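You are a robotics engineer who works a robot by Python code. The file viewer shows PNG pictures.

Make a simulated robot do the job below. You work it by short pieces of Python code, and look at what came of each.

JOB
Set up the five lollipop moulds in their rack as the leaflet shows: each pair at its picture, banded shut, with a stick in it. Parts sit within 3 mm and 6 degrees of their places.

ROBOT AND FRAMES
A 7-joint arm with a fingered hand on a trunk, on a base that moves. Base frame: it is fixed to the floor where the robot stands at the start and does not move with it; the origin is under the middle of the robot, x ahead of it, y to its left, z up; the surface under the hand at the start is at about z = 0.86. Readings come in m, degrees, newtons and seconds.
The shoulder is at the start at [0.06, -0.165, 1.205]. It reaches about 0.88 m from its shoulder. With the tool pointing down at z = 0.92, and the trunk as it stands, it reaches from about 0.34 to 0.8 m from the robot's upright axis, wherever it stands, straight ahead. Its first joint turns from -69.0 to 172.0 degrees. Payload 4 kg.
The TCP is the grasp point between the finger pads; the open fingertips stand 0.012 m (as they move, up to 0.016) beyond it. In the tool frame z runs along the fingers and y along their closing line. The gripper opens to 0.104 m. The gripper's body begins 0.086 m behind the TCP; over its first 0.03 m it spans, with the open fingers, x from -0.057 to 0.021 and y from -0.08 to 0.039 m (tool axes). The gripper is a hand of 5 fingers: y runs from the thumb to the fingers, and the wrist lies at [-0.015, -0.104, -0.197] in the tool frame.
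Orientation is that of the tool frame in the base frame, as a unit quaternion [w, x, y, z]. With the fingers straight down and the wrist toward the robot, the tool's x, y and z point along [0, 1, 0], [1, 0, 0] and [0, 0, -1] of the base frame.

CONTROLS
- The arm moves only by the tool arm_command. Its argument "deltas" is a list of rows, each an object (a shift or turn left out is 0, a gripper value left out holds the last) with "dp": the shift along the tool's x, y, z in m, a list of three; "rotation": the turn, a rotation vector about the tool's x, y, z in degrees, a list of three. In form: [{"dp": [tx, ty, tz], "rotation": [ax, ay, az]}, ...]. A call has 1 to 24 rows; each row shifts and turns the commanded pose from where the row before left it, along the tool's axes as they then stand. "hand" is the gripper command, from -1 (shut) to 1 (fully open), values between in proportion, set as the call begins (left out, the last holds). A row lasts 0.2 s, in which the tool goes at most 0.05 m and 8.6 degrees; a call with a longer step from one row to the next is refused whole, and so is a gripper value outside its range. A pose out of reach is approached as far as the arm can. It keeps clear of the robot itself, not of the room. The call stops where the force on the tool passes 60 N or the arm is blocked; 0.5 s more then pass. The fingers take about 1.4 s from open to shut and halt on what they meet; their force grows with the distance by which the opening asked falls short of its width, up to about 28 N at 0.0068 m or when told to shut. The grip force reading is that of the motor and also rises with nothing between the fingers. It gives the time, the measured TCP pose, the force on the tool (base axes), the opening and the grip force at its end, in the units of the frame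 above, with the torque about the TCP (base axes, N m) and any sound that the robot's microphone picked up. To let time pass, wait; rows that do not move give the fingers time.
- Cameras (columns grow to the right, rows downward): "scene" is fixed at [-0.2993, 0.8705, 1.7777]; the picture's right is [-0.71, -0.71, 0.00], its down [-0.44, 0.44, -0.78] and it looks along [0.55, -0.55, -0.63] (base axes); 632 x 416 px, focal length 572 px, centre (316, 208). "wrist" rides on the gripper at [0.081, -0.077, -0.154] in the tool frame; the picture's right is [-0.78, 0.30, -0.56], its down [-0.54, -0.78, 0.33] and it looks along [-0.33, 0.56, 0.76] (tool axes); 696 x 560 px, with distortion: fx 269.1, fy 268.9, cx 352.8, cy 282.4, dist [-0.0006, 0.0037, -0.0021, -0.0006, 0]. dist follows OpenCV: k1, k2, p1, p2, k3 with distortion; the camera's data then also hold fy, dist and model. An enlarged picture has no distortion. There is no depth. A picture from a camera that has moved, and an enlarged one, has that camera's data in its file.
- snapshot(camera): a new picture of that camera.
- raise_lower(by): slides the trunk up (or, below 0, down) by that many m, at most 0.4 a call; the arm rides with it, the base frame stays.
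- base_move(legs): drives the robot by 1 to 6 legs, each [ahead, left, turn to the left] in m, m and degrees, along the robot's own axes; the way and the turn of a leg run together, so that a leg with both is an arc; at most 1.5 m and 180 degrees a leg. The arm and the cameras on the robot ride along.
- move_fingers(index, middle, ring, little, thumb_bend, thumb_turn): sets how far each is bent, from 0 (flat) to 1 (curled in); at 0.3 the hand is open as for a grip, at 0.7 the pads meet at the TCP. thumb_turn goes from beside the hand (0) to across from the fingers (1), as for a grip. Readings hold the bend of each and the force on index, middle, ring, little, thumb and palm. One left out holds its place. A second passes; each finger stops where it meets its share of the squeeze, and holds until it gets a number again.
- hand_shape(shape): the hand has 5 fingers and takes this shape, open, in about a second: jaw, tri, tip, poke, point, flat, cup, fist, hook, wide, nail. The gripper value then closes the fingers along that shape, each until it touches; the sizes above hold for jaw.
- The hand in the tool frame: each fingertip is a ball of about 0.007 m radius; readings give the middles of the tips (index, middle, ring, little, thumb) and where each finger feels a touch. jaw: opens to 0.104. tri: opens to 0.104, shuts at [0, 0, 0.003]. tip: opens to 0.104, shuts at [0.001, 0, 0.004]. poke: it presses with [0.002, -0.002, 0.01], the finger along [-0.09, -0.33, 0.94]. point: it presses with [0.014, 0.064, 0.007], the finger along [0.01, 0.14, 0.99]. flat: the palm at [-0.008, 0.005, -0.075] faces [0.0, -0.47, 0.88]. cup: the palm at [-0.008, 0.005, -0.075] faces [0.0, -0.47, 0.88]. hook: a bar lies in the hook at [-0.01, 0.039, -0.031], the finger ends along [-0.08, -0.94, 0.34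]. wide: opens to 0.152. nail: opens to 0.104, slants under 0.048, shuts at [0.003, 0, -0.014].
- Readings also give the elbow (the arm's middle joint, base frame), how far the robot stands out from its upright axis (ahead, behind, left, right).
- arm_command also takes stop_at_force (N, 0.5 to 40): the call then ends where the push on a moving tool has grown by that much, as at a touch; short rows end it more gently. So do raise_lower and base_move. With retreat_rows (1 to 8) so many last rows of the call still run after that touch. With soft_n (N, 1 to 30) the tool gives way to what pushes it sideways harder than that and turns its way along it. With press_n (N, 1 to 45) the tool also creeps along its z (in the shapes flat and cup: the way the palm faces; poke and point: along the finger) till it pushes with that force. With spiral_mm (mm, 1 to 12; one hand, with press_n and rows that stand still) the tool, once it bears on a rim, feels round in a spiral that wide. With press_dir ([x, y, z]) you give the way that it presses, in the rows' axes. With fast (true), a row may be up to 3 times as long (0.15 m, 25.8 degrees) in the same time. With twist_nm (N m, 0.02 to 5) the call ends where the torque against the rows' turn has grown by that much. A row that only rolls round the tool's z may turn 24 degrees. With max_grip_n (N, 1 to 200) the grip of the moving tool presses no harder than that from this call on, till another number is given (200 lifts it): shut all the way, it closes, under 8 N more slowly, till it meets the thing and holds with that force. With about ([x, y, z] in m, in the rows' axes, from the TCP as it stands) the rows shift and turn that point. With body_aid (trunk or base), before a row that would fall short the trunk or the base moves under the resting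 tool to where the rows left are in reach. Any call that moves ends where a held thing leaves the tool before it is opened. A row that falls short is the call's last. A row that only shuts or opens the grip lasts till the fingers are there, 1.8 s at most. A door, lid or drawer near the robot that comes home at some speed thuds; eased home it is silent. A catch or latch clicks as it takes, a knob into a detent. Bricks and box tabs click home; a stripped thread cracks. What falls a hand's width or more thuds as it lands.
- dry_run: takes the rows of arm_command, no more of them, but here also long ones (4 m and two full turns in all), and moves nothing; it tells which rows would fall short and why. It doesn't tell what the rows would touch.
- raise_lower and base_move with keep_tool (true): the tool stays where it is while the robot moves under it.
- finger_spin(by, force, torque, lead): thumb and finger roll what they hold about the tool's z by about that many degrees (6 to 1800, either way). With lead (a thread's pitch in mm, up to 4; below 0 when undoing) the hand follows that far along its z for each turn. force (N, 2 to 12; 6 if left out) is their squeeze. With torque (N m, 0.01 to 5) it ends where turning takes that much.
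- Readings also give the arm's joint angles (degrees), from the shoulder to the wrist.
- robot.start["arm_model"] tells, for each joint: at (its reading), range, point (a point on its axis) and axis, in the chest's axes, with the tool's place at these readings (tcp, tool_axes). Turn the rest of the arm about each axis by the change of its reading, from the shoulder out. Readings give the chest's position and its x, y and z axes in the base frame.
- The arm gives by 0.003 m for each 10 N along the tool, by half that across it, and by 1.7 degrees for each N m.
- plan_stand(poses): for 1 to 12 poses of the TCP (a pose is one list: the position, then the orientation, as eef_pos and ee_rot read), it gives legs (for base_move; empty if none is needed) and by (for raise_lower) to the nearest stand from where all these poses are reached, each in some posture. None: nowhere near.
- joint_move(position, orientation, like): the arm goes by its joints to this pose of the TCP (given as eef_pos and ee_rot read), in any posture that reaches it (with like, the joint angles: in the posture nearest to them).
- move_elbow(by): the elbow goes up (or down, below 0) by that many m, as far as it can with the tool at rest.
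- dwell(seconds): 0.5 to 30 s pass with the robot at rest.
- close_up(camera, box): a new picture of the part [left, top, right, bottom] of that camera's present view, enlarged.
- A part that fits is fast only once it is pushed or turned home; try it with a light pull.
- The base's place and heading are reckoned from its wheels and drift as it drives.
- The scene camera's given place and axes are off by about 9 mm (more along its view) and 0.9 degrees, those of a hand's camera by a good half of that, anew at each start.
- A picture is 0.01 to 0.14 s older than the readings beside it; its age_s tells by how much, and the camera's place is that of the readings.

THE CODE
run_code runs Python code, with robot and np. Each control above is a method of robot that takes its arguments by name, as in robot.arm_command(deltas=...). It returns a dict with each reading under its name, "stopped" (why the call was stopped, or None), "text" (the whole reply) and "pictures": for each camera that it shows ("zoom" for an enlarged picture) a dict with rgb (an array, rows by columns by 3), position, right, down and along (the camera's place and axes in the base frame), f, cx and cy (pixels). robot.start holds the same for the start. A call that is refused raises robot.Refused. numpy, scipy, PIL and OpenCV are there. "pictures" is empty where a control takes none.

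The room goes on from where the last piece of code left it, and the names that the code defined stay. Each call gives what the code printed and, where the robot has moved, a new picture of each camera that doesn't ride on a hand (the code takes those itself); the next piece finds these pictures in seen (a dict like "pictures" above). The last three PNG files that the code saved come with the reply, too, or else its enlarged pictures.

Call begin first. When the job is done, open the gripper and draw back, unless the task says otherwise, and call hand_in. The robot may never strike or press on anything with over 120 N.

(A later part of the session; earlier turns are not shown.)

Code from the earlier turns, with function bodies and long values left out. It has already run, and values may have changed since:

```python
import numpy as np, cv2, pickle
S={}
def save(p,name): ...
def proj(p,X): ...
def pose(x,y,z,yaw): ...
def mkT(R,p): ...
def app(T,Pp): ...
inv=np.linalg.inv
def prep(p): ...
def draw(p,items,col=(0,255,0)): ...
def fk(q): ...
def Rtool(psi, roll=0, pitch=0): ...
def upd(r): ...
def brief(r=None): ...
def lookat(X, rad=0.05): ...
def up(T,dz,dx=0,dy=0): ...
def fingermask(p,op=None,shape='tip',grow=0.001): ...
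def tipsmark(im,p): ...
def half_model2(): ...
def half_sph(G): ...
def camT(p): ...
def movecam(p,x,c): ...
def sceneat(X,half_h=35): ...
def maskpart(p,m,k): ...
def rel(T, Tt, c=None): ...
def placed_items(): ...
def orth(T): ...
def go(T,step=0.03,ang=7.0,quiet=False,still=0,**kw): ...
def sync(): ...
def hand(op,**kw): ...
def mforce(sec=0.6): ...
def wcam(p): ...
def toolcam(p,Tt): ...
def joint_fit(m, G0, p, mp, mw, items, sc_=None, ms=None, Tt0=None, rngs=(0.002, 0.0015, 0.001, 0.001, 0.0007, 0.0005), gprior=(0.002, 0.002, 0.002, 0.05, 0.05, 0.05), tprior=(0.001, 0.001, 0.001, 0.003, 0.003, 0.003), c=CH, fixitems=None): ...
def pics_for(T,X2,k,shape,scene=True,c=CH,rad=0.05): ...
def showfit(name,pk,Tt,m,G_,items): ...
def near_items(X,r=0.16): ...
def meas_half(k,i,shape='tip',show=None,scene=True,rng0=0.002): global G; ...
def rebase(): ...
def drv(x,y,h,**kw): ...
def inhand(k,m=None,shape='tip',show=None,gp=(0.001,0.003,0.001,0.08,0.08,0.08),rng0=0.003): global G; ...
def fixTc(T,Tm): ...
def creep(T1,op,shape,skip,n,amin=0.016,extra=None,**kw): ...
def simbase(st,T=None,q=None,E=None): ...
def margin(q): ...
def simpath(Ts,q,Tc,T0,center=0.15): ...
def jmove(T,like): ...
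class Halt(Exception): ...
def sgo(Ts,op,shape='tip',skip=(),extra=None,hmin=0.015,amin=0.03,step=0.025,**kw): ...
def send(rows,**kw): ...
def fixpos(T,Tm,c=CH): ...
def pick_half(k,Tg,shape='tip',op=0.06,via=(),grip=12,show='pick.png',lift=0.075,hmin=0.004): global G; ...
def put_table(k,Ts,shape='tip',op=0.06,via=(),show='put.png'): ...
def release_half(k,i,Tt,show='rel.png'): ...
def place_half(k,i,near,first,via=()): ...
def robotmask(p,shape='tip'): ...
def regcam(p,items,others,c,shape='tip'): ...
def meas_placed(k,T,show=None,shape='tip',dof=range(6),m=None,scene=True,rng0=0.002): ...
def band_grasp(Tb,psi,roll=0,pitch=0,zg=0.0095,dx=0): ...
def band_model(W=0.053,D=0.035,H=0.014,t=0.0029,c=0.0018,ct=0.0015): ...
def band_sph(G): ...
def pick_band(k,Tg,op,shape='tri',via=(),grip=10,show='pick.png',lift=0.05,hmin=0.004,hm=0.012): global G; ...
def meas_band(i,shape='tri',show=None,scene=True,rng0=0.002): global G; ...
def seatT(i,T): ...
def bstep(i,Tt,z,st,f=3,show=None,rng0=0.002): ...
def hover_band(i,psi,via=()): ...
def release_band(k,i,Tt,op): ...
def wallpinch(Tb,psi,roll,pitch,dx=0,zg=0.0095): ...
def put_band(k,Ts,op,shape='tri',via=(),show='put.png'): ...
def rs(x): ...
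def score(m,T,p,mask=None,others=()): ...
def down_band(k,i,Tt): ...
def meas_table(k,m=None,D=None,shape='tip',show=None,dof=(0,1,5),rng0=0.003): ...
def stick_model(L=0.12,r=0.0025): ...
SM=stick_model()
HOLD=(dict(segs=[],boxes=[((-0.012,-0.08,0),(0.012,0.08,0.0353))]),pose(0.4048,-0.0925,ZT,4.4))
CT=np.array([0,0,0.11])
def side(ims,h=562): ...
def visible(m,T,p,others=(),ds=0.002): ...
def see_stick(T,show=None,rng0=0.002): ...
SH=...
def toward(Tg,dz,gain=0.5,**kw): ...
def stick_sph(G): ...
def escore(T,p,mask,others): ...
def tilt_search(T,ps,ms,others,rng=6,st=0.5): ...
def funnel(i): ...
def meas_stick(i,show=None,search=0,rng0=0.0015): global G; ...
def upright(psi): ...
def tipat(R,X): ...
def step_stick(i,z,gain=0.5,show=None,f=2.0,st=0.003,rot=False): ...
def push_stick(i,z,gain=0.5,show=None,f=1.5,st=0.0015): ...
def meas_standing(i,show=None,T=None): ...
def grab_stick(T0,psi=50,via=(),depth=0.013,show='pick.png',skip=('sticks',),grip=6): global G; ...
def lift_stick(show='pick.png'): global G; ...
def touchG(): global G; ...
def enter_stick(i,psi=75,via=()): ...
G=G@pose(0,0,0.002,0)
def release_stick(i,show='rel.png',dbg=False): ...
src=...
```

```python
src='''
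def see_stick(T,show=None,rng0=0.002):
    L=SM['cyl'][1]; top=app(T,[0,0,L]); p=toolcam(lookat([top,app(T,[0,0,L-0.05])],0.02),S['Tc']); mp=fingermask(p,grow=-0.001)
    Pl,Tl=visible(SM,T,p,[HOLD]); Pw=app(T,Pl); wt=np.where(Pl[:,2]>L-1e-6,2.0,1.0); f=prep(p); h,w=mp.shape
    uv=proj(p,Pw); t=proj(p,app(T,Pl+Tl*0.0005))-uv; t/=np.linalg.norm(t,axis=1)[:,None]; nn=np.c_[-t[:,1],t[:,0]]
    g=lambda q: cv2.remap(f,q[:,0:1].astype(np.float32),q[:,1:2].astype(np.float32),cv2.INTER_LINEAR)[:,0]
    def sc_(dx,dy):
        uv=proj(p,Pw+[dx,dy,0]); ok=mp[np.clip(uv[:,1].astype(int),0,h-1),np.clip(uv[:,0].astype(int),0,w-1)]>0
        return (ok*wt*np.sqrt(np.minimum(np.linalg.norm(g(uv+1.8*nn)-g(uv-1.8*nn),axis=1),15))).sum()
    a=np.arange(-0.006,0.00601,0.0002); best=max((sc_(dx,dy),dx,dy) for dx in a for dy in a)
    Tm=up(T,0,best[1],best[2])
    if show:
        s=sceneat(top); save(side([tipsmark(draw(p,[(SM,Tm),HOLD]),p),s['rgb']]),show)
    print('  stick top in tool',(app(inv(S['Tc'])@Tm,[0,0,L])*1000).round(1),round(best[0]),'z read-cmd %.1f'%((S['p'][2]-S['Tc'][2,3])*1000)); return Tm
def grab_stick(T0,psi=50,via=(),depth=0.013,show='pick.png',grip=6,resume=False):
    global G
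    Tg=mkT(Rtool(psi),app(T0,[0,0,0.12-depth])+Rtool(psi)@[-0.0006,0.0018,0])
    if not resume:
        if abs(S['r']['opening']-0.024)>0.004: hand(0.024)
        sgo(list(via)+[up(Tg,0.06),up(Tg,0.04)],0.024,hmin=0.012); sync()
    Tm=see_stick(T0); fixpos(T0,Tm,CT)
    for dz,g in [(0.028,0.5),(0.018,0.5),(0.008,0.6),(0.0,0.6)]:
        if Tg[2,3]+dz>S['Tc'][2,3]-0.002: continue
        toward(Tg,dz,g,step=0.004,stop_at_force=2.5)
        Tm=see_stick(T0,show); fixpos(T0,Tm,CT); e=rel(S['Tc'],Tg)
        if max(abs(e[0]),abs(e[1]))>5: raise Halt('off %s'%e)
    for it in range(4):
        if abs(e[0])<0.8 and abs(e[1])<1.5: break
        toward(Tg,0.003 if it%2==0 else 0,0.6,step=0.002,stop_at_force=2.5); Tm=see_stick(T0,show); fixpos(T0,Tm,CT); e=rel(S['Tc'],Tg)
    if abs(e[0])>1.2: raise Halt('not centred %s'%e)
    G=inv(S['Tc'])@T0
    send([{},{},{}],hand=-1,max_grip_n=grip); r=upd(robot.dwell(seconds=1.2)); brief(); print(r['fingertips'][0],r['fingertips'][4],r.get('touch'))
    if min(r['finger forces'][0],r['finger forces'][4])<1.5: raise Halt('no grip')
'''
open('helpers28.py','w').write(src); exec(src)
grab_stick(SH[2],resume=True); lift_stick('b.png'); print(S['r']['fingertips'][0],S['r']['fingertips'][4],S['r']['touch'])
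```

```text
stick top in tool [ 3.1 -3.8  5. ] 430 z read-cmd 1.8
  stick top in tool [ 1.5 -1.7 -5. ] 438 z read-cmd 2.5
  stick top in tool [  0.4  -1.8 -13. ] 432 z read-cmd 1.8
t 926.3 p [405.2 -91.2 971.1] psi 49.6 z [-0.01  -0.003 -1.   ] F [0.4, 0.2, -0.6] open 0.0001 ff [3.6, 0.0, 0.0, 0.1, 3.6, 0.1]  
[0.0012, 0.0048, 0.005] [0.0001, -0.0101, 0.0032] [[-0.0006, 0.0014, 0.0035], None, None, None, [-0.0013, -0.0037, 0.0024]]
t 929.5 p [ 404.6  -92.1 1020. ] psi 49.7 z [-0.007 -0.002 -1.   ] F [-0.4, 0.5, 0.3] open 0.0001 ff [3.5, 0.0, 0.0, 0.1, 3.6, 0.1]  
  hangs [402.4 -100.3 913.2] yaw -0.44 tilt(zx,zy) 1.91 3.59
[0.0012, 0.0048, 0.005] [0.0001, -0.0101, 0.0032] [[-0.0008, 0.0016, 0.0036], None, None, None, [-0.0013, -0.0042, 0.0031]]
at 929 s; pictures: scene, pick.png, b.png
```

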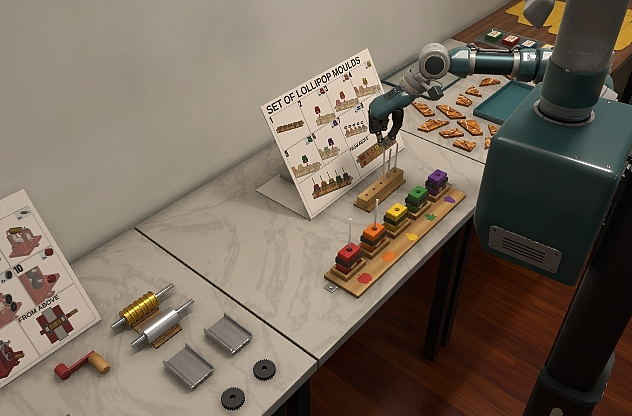

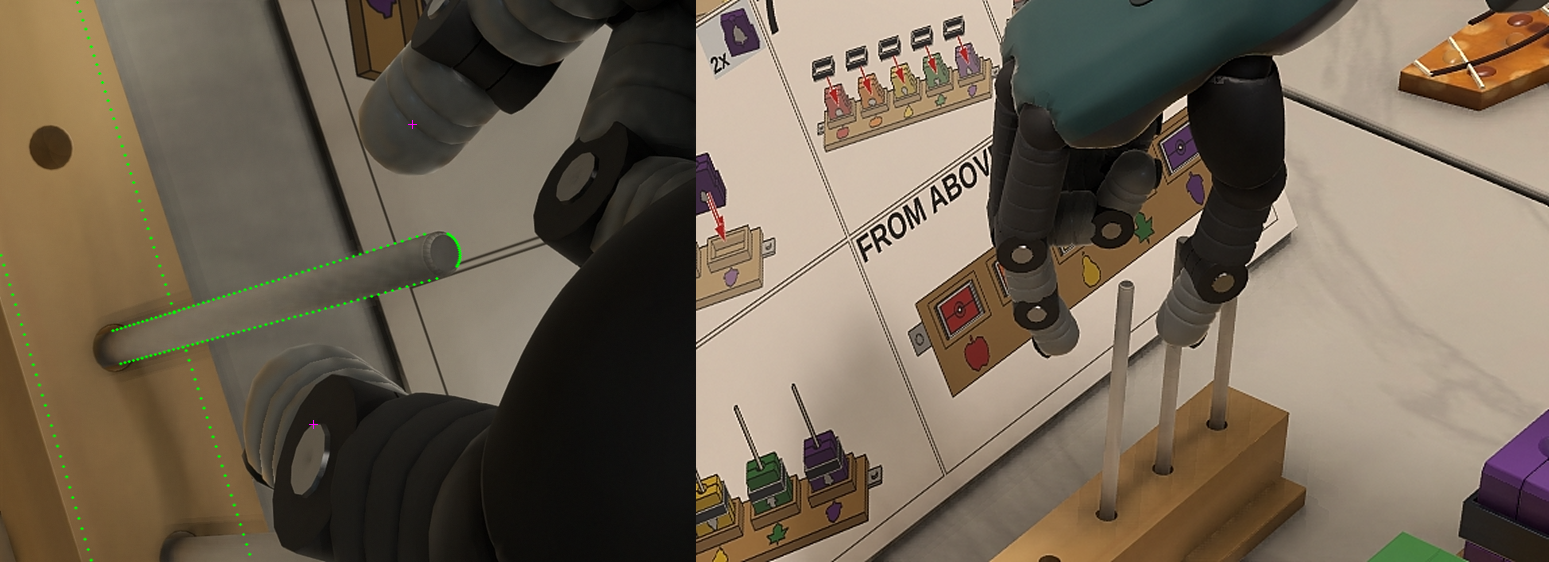

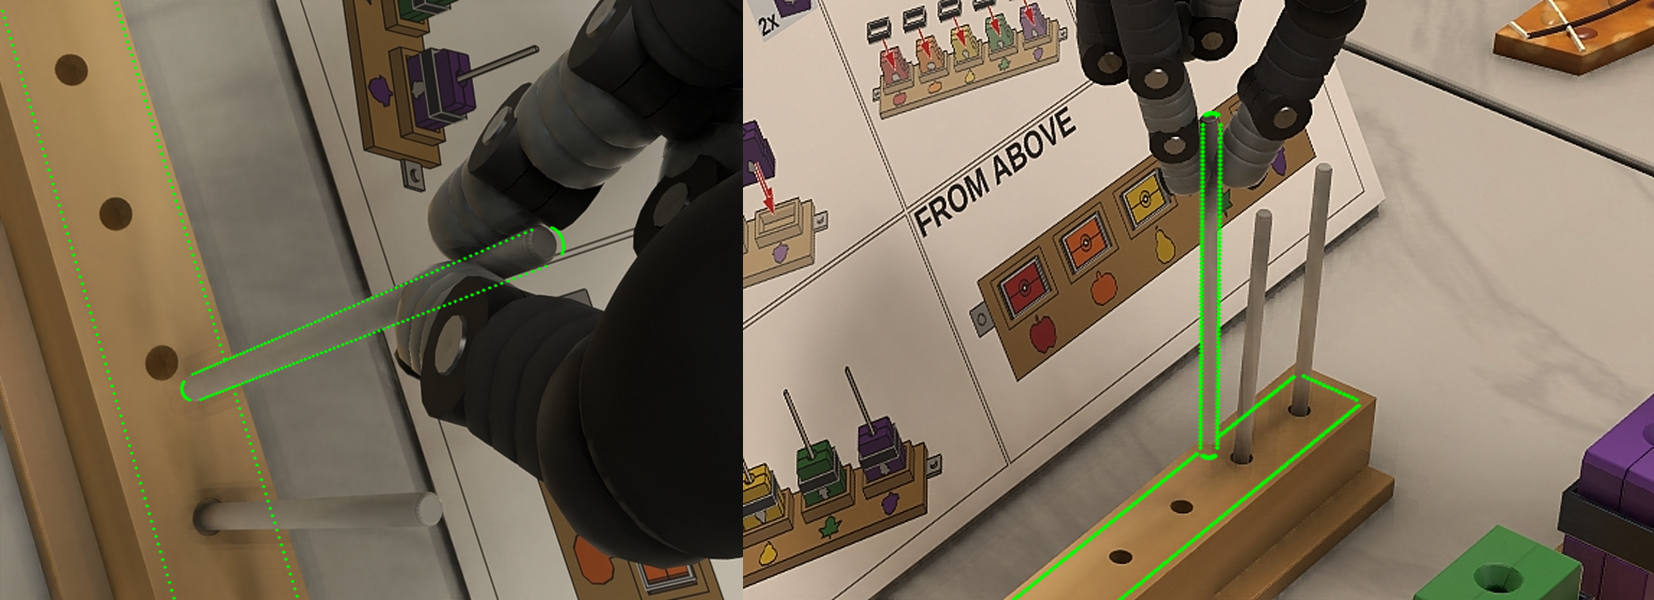

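```python
enter_stick(2)
```

```text
sgo hand 19 arm 209 (now 210) q [ 17.  83. -26. 131.  98. -52. -28.]
  tip [-2.  -0.4 22.3] tilt [1.39 0.2 ] pinch in tool [ 0.2 -1.5  2.8] (762, 0.08) (368, 0.036) F [-0.6, -0.1, 0.1] ff 3.3 3.4 ix 0.0022
  tip [-0.3  0.5 12.8] tilt [-0.12 -0.16] pinch in tool [ 0.2 -1.4  2.8] (706, 0.085) (356, 0.01) F [0.2, -0.1, -0.6] ff 3.3 3.3 ix 0.0022
  tip [-0.4  0.4  3.8] tilt [-0.12 -0.17] pinch in tool [ 0.1 -1.4  2.9] (700, 0.076) (370, 0.013) F [0.5, -0.3, -0.3] ff 3.3 3.5 ix 0.0022
  tip [-0.8  0.4 -8.8] tilt [-0.16 -0.21] pinch in tool [ 0.3 -1.5  2.5] (683, 0.077) (341, 0.021) F [0.4, 0.0, -0.7] ff 3.4 3.4 ix 0.0022
  tip [ -0.3  -0.3 -20. ] tilt [0.23 0.08] pinch in tool [-0.4 -1.3  2.4] (672, 0.073) (323, 0.012) F [-0.1, 0.1, -0.6] ff 3.1 3.5 ix 0.0022
  tip [ -0.2   0.5 -31.2] tilt [-0.24 -0.11] pinch in tool [ 0.1 -1.5  2.7] (654, 0.072) (297, 0.018) F [-0.4, 0.0, -0.3] ff 3.3 3.3 ix 0.0022
at 940 s; pictures: scene, a.png, b.png
```

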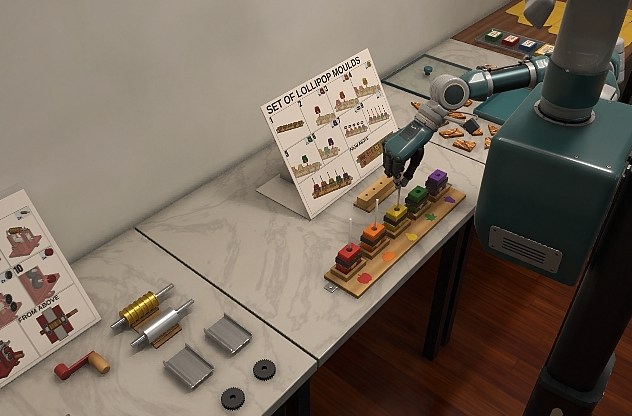

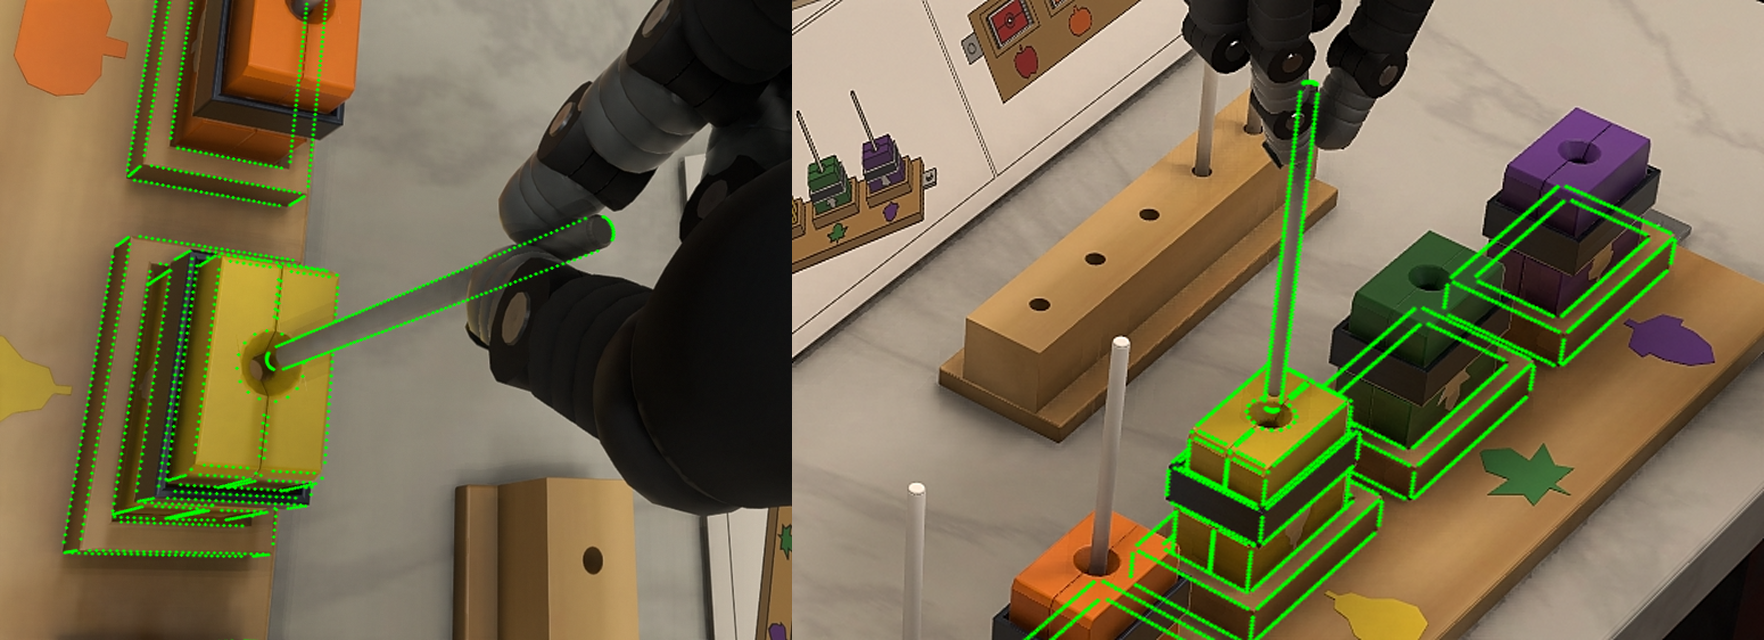

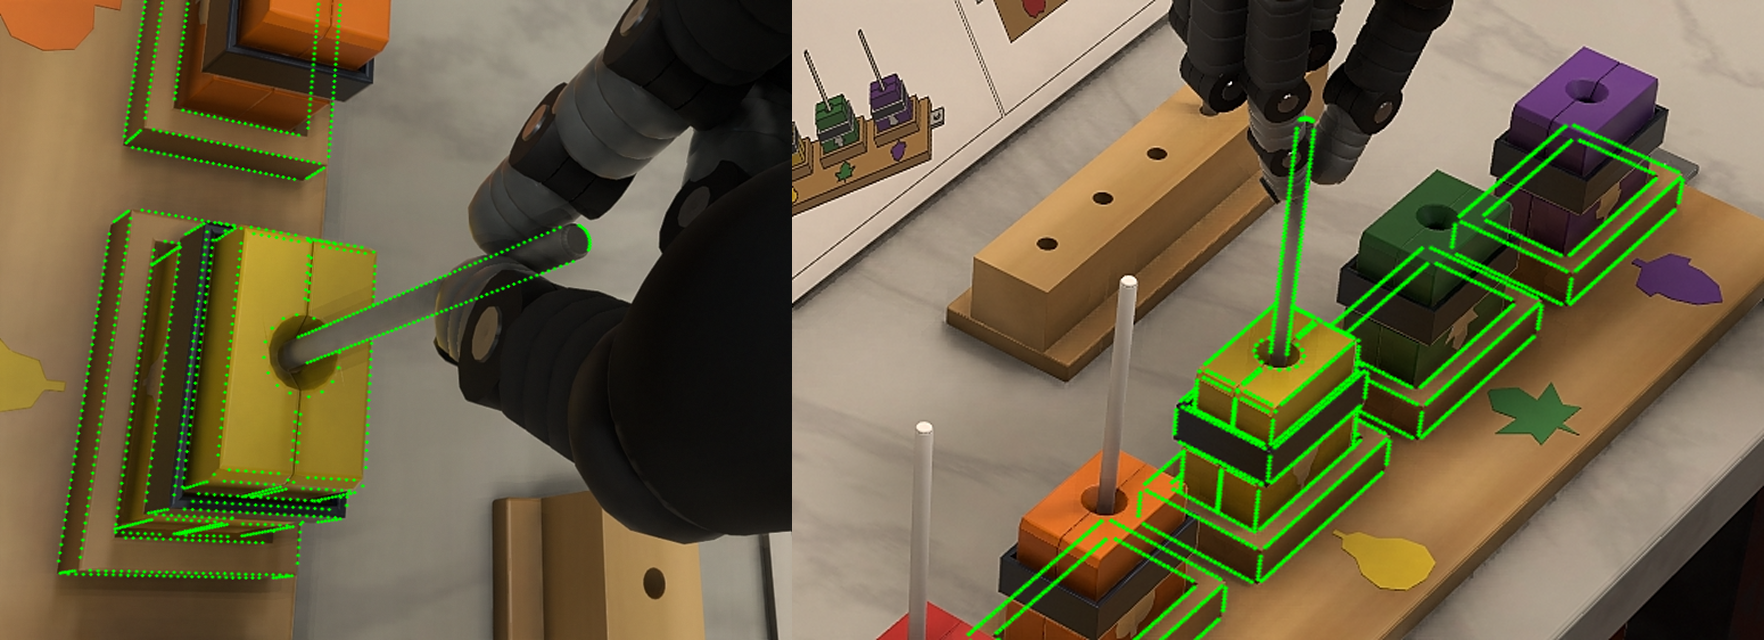

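```python
src='''
def seat_stick(i):
    for it in range(3):
        r,T=push_stick(i,-0.0405,0.3,'a.png',f=2.0,st=0.0012); F=mforce(0.6); print('  F',F)
        if F[2]>0.7 or (it>0 and (T[2,3]-funnel(i)[2])<-0.0365): break
    if (T[2,3]-funnel(i)[2])>-0.035: raise Halt('not deep')
    return release_stick(i)
'''
open('helpers29.py','w').write(src); exec(src)
T=seat_stick(2)
```

```text
t 942.6 p [ 282.3   -1.5 1001.7] psi 74.6 z [ 0.021  0.072 -0.997] F [0.1, -0.1, 0.4] open 0.0 ff [3.6, 0.1, 0.1, 0.0, 3.8, 0.1] STOP stopped in row 8: the force on the tool changed by as much as was asked; the commanded pose now lies on the row's line, as far along as the tool got 
  tip [  0.1   0.  -37.3] tilt [ 0.03 -0.07] pinch in tool [-0.5 -0.8  2.9] (625, 0.083) (281, 0.023) F [0.1, -0.1, 0.4] ff 3.6 3.8 ix 0.0022
  F [0.05 0.25 0.98]
  stick 2 foot [ -0.4   0.5 -37. ] top [ 4.7 -2.5 82.8] tilt [ 2.44 -1.45] (650, 0.081) (320, 0.013)
at 949 s; pictures: scene, a.png, rel.png
```

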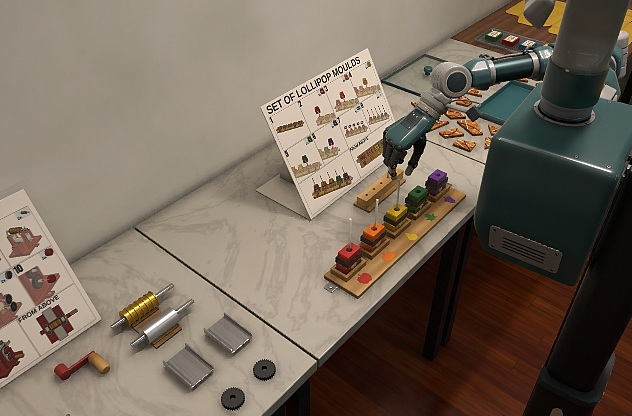

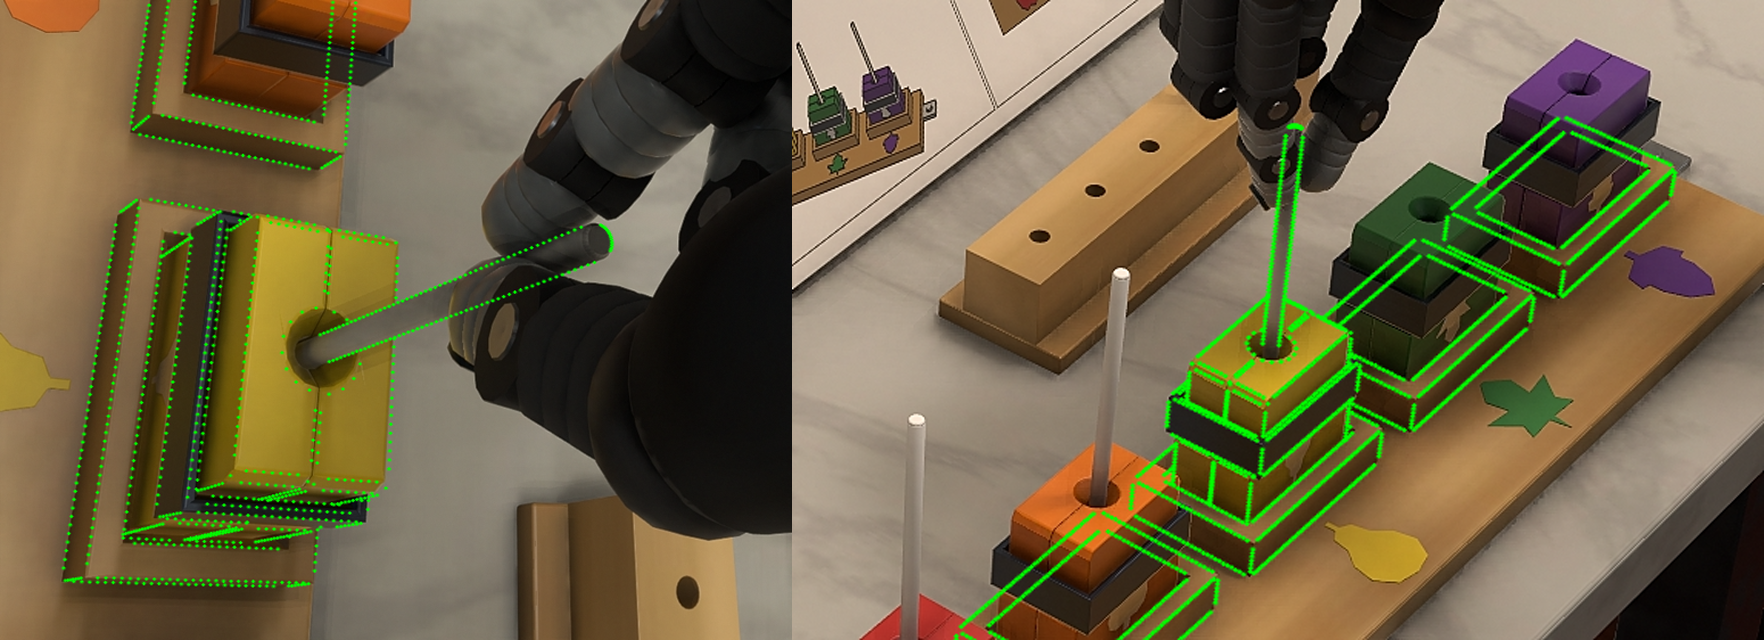

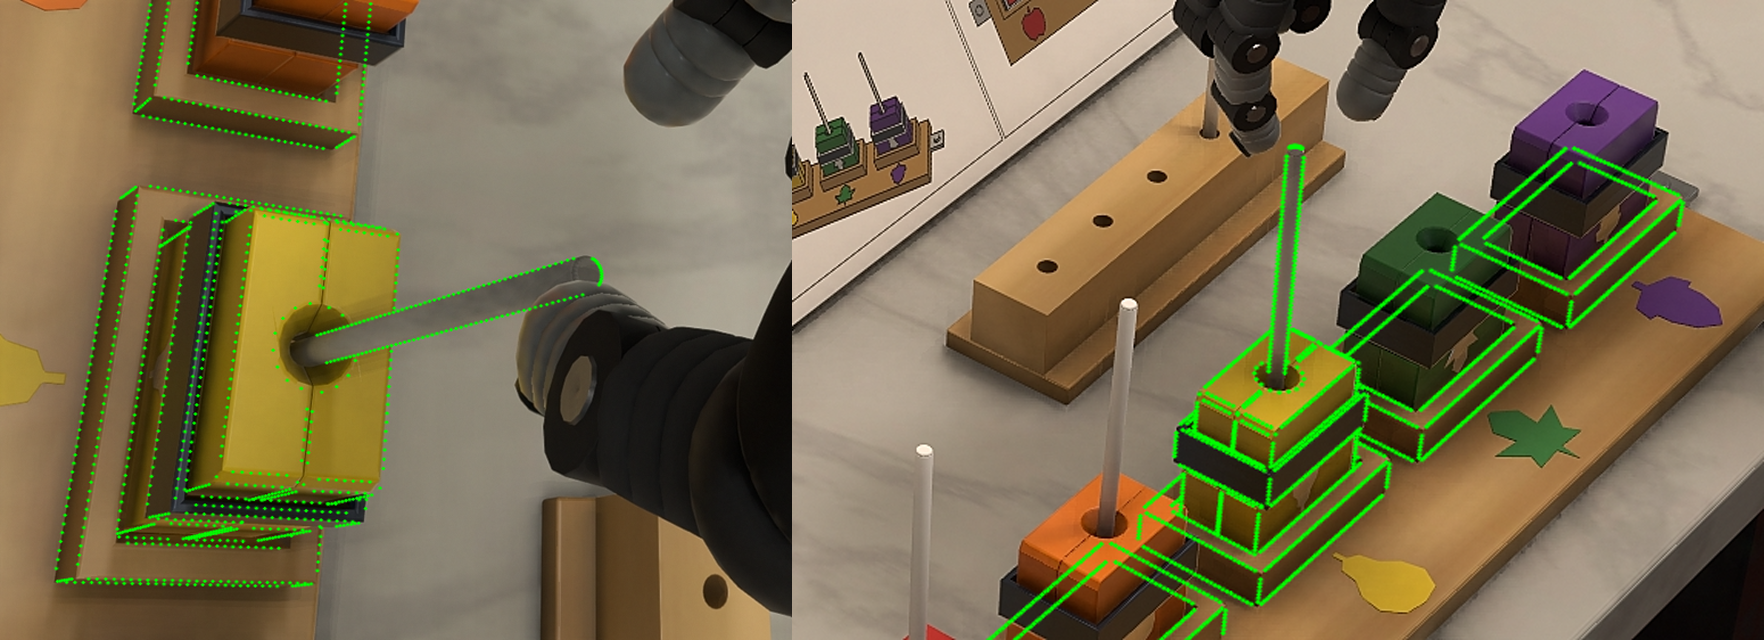

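```python
src=open('helpers28.py').read().replace("[-0.0006,0.0018,0]","[-0.0016,0.0022,0]")
open('helpers28.py','w').write(src); exec(src)
go(up(S['Tc'],0.025),step=0.012,quiet=True); sync()
grab_stick(SH[3]); lift_stick('b.png'); print(S['r']['fingertips'][0],S['r']['fingertips'][4],S['r']['touch'])
```

```text
sgo hand 14 arm 136 (now 137) q [ 18.  79. -26. 105.  93. -51. -27.]
  stick top in tool [ 0.4  0.4 27.2] 412 z read-cmd 0.0
  stick top in tool [ 3.2 -4.1 15. ] 429 z read-cmd -0.1
  stick top in tool [ 2.5 -3.   5. ] 429 z read-cmd -1.5
  stick top in tool [ 1.9 -1.4 -5. ] 423 z read-cmd 0.3
  stick top in tool [  1.5  -2.5 -13. ] 422 z read-cmd 0.1
t 960.7 p [ 409.2 -124.1  970.7] psi 49.8 z [ 0.003  0.001 -1.   ] F [0.7, 0.5, -0.4] open 0.0023 ff [5.9, 0.1, 0.1, 0.0, 5.9, 0.0]  
[0.0021, 0.0049, 0.0035] [-0.0004, -0.0101, 0.0027] [[0.0009, -0.0002, 0.0039], None, None, None, [0.0014, -0.0049, 0.003]]
t 963.9 p [ 408.5 -122.9 1019.3] psi 49.8 z [ 0.002 -0.001 -1.   ] F [-0.6, -0.1, 0.1] open 0.0 ff [5.3, 0.0, 0.0, 0.0, 5.3, 0.0]  
  hangs [402.3 -128.9 912.6] yaw -0.20 tilt(zx,zy) 3.77 2.98
[0.0022, 0.0071, 0.005] [0.0005, -0.0088, 0.0034] [[0.002, 0.0018, 0.0039], None, None, None, [0.0009, -0.004, 0.0029]]
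at 964 s; pictures: scene, pick.png, b.png
```

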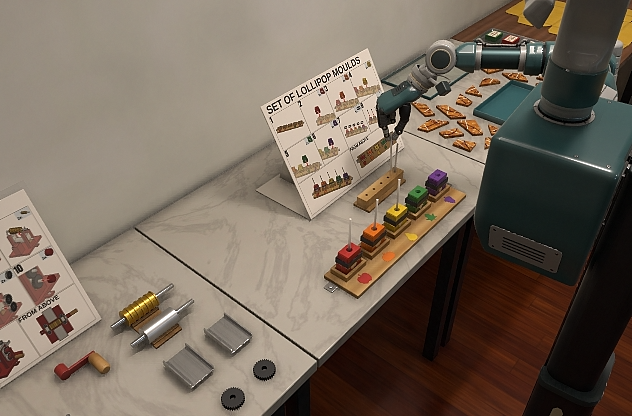

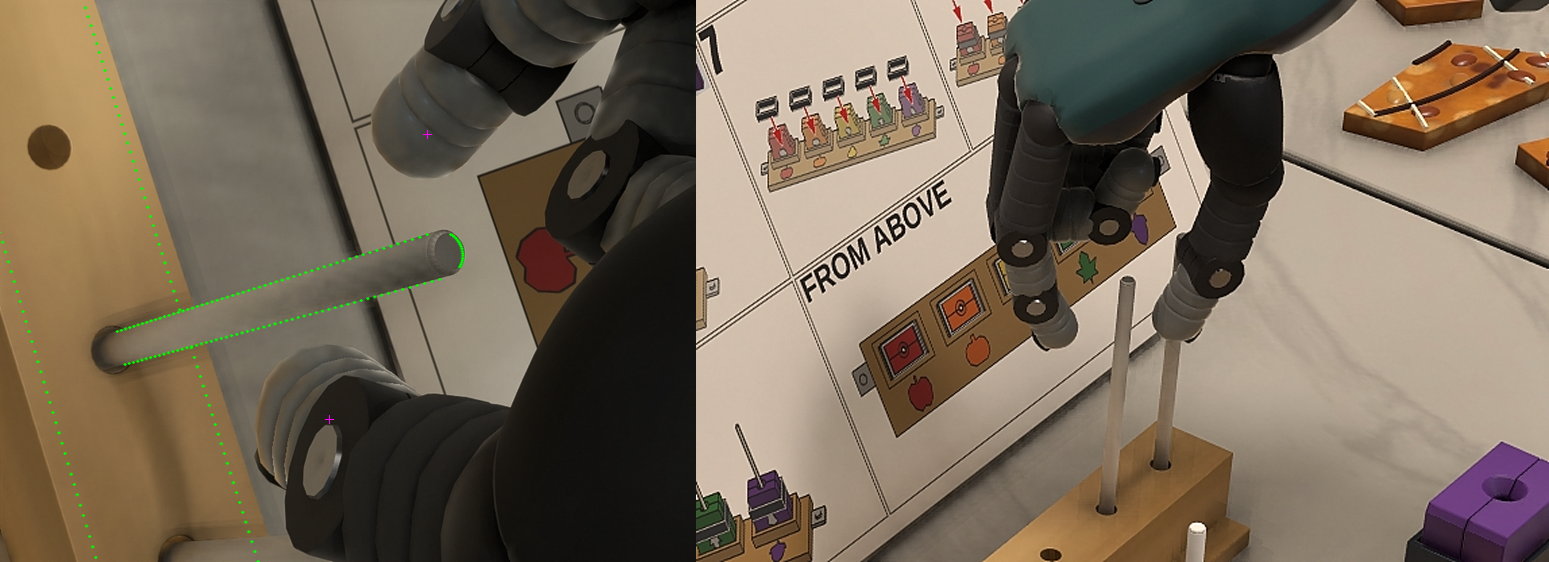

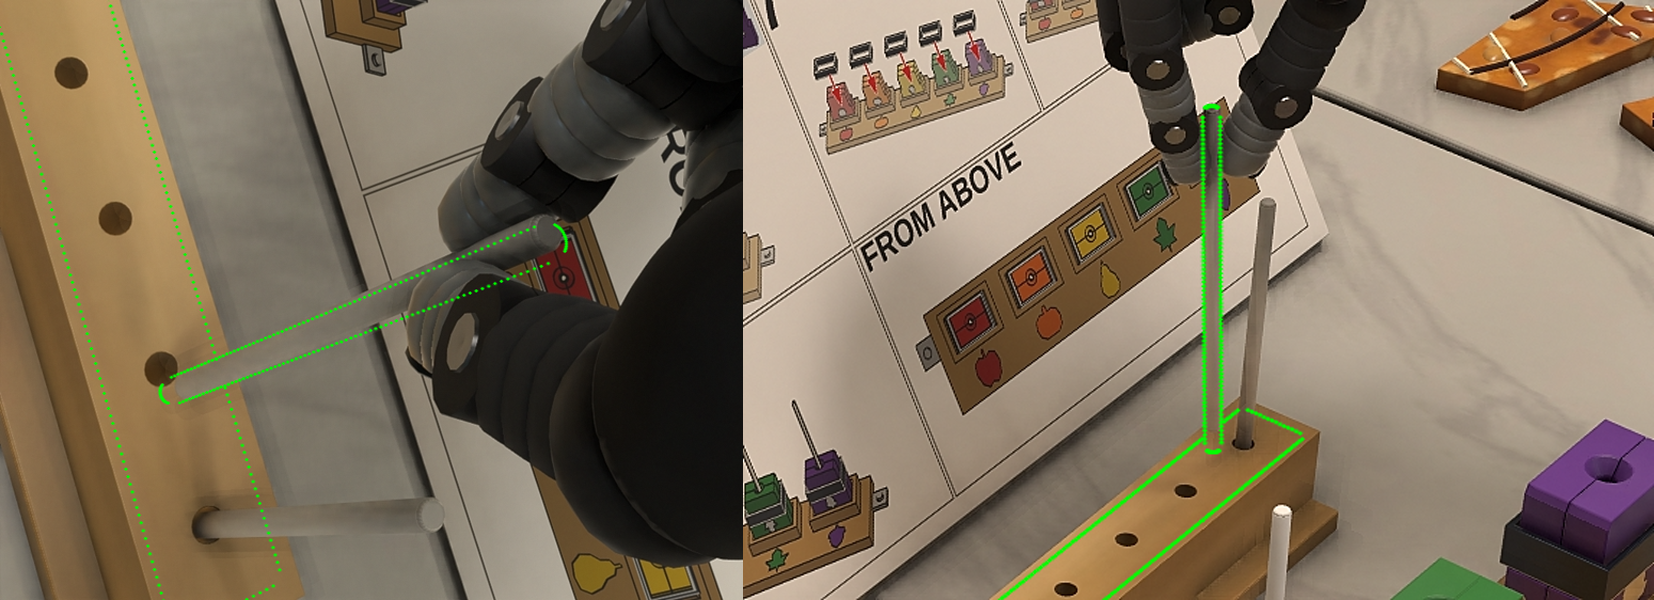

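```python
enter_stick(3)
```

```text
sgo hand 19 arm 209 (now 208) q [ 21. 104. -42. 124. 131. -38. -66.]
  tip [ 1.  -0.8 18.8] tilt [-0.27  1.34] pinch in tool [ 2.5 -0.5  4.9] (746, 0.133) (360, 0.039) F [-0.3, -0.1, 0.4] ff 5.4 5.4 ix 0.0022
  tip [ 0.5 -0.9 10.7] tilt [-0.5  1. ] pinch in tool [ 3.2 -1.2  5.1] (695, 0.132) (342, 0.025) F [-0.7, -0.4, 0.6] ff 5.3 5.3 ix 0.0022
  tip [ 0.4 -0.2  5.9] tilt [-0.43  0.85] pinch in tool [ 2.3 -0.1  3.9] (690, 0.138) (374, 0.048) F [-0.5, -0.4, 0.1] ff 5.3 5.3 ix 0.0022
  tip [-1.1 -0.4 -8.6] tilt [-0.4   0.99] pinch in tool [ 2.2 -0.   4.3] (684, 0.127) (328, 0.019) F [0.1, -0.2, -0.1] ff 5.3 5.3 ix 0.0022
  tip [ -0.2   0.1 -19.9] tilt [-1.09  1.12] pinch in tool [ 2.8 -0.5  3. ] (669, 0.141) (307, 0.033) F [0.3, -0.1, -0.2] ff 5.3 5.2 ix 0.0022
  tip [ -0.3   0.  -30.3] tilt [-0.69  1.06] pinch in tool [ 3.1 -0.8  2.1] (662, 0.137) (283, 0.024) F [0.0, 0.2, 0.6] ff 5.3 5.4 ix 0.0022
at 975 s; pictures: scene, a.png, b.png
```

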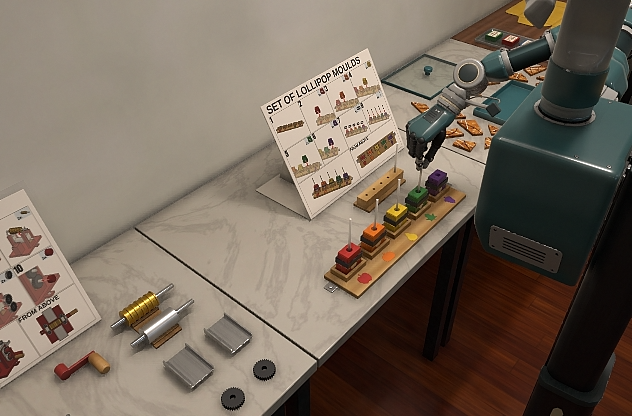

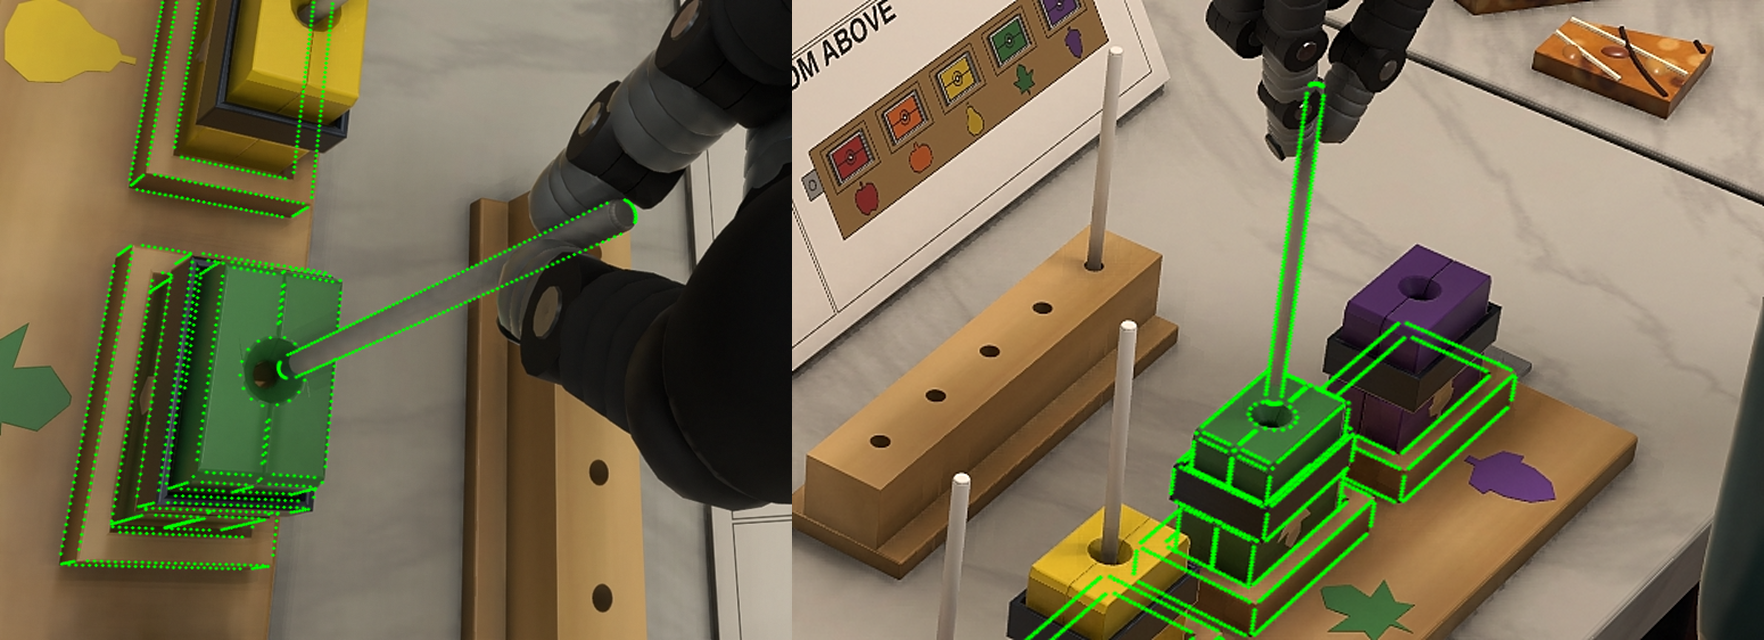

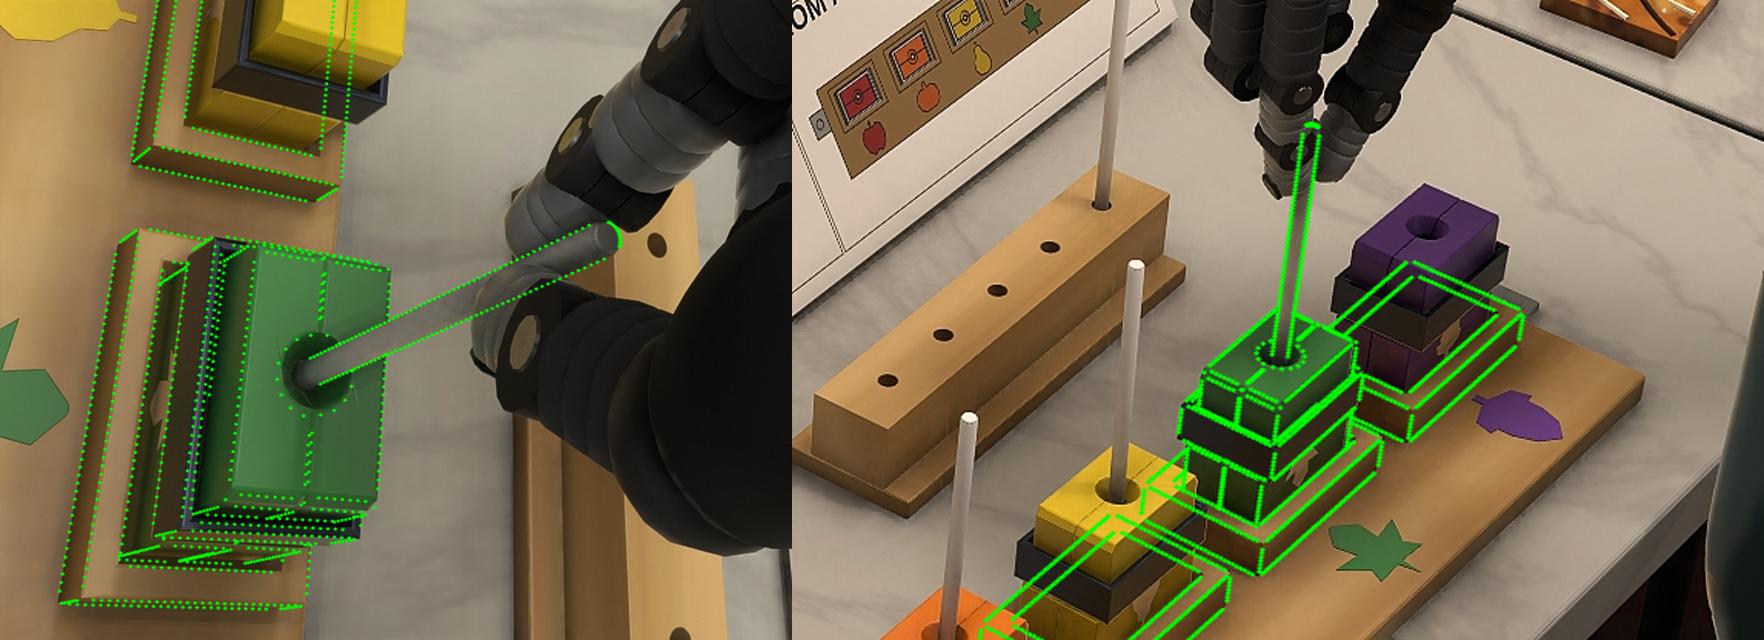

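```python
i=3
r,T=push_stick(i,-0.0405,0.7,'a.png',f=2.0,st=0.0012); F=mforce(0.6); print('  F',F)
if F[2]<0.7:
    r,T=push_stick(i,-0.0405,0.6,'a.png',f=2.0,st=0.0012); F=mforce(0.6); print('  F',F)
r=send([{},{},{}],hand=-1,max_grip_n=1.5); r=upd(robot.dwell(seconds=1.0)); print(r['finger forces'],r['fingertips'][0],r['fingertips'][4],r['ft_force'])
T=meas_stick(i,'a.png')
```

```text
t 977.0 p [ 290.9  -92.  1000.1] psi 75.2 z [ 0.04   0.095 -0.995] F [0.3, -0.1, 0.4] open 0.0 ff [5.5, 0.1, 0.1, 0.0, 5.4, 0.1] STOP stopped in row 9: the force on the tool changed by as much as was asked; the commanded pose now lies on the row's line, as far along as the tool got 
  tip [ -0.   -0.4 -36.4] tilt [-0.25  0.66] pinch in tool [2.2 0.1 1.9] (642, 0.119) (273, 0.025) F [0.3, -0.1, 0.4] ff 5.5 5.4 ix 0.0022
  F [0.27 0.03 0.29]
t 978.8 p [ 290.   -91.7 1000. ] psi 75.0 z [ 0.038  0.095 -0.995] F [0.0, 0.0, 0.8] open 0.0021 ff [6.1, 0.0, 0.0, 0.0, 6.0, 0.0] STOP stopped in row 3: the force on the tool changed by as much as was asked; the commanded pose now lies on the row's line, as far along as the tool got 
  tip [ -0.5   0.3 -39. ] tilt [-0.08 -0.12] pinch in tool [ 2.7 -1.8  1.4] (632, 0.122) (289, 0.031) F [0.0, 0.0, 0.8] ff 6.1 6.0 ix 0.0017
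  F [ 0.02 -0.06  0.99]
[4.0, 0.0, 0.0, 0.0, 3.9, 0.1] [0.0022, 0.0029, 0.0035] [0.0003, -0.0116, 0.0041] [-0.5, -0.7, 3.1]
  tip [  0.6   1.  -38. ] tilt [-1.03 -2.  ] pinch in tool [ 1.8 -3.3  2.8] (634, 0.118) (269, 0.052) F [-0.5, -0.7, 3.1] ff 4.0 3.9 ix 0.0022
at 981 s; pictures: scene, a.png
```

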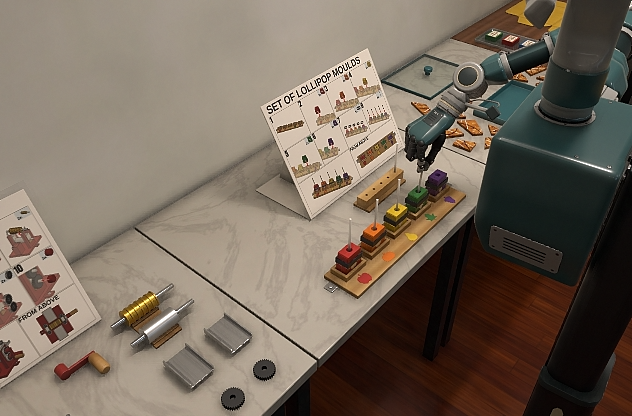

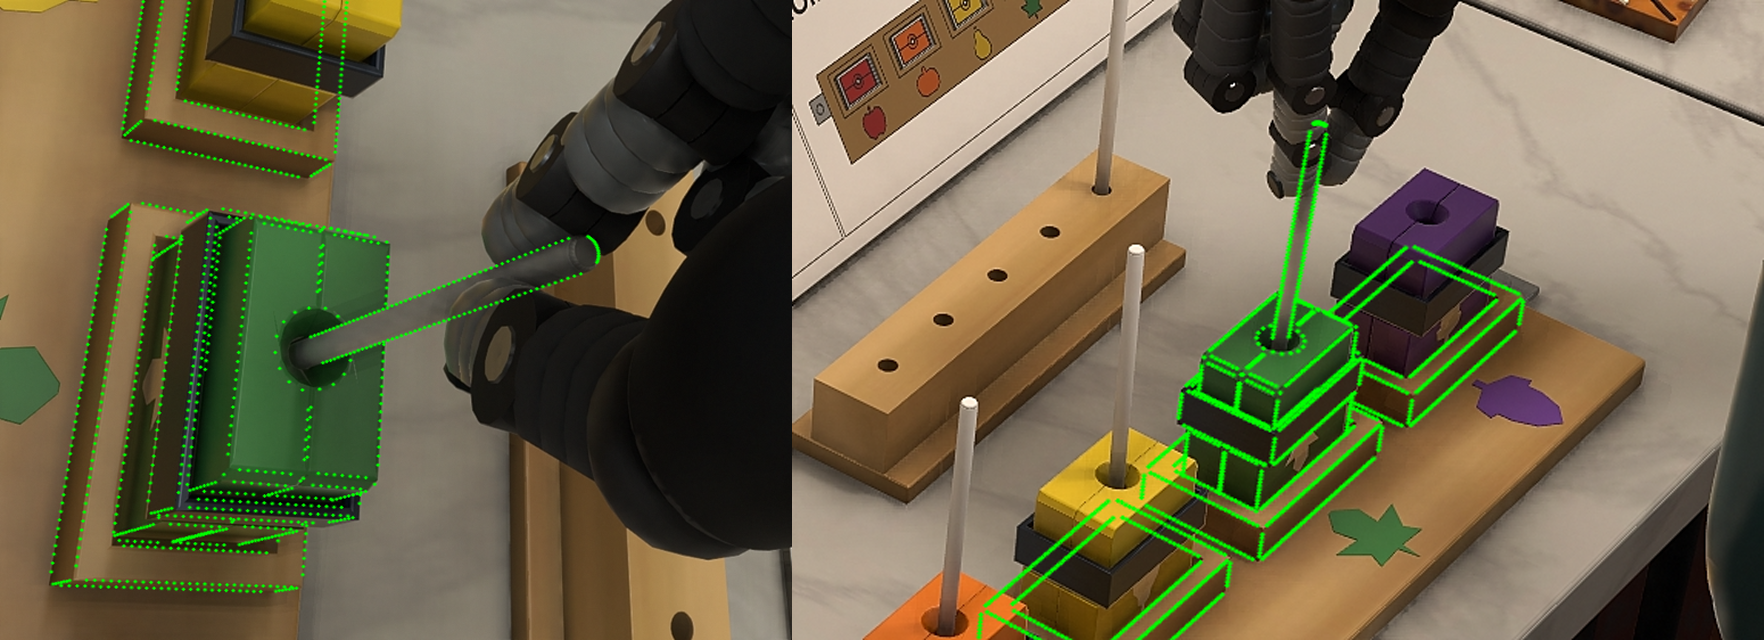

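```python
def plumb_held(i,dz=0.0,n=4,tol=0.7):
    T=S['Tc']@G
    for it in range(n):
        t=np.degrees(T[:2,2])
        if np.linalg.norm(t)<tol: break
        d=-0.7*T[:2,2]*0.104
        go(up(S['Tc'],dz if it==0 else 0,*d),step=0.001,quiet=True,stop_at_force=3); T=meas_stick(i,'a.png',rng0=0.002)
    return T
T=plumb_held(3,0.0006); print(mforce())
T=release_stick(3,dbg=True)
```

```text
tip [  0.3   0.9 -38.1] tilt [ 0.11 -0.95] pinch in tool [ 1.8 -3.6  3. ] (637, 0.113) (272, 0.021) F [0.2, -0.6, 1.6] ff 3.7 4.0 ix 0.0022
  tip [  0.4   0.9 -37.8] tilt [ 0.17 -0.42] pinch in tool [ 1.8 -3.7  2.9] (649, 0.126) (273, 0.012) F [0.3, -0.5, 1.6] ff 3.8 4.0 ix 0.0022
[-0.13 -0.3   2.19]
0.0035 [0.0009, 0.0057, 0.0042] [0.0006, -0.0124, 0.0032] 0.6 0.5
0.007 [0.0016, 0.0112, 0.004] [-0.0005, -0.0108, 0.0028] 0.0 0.0
0.012 [0.0016, 0.0117, 0.0042] [0.0001, -0.0138, 0.0019] 0.0 0.1
0.024 [0.0004, 0.0191, 0.0038] [-0.0001, -0.0198, 0.0023] 0.1 0.0
  stick 3 foot [  0.5  -0.6 -38.7] top [ 1.1  4.9 81.2] tilt [0.26 2.61] (645, 0.123) (327, 0.025)
at 989 s; pictures: scene, a.png, rel.png
```

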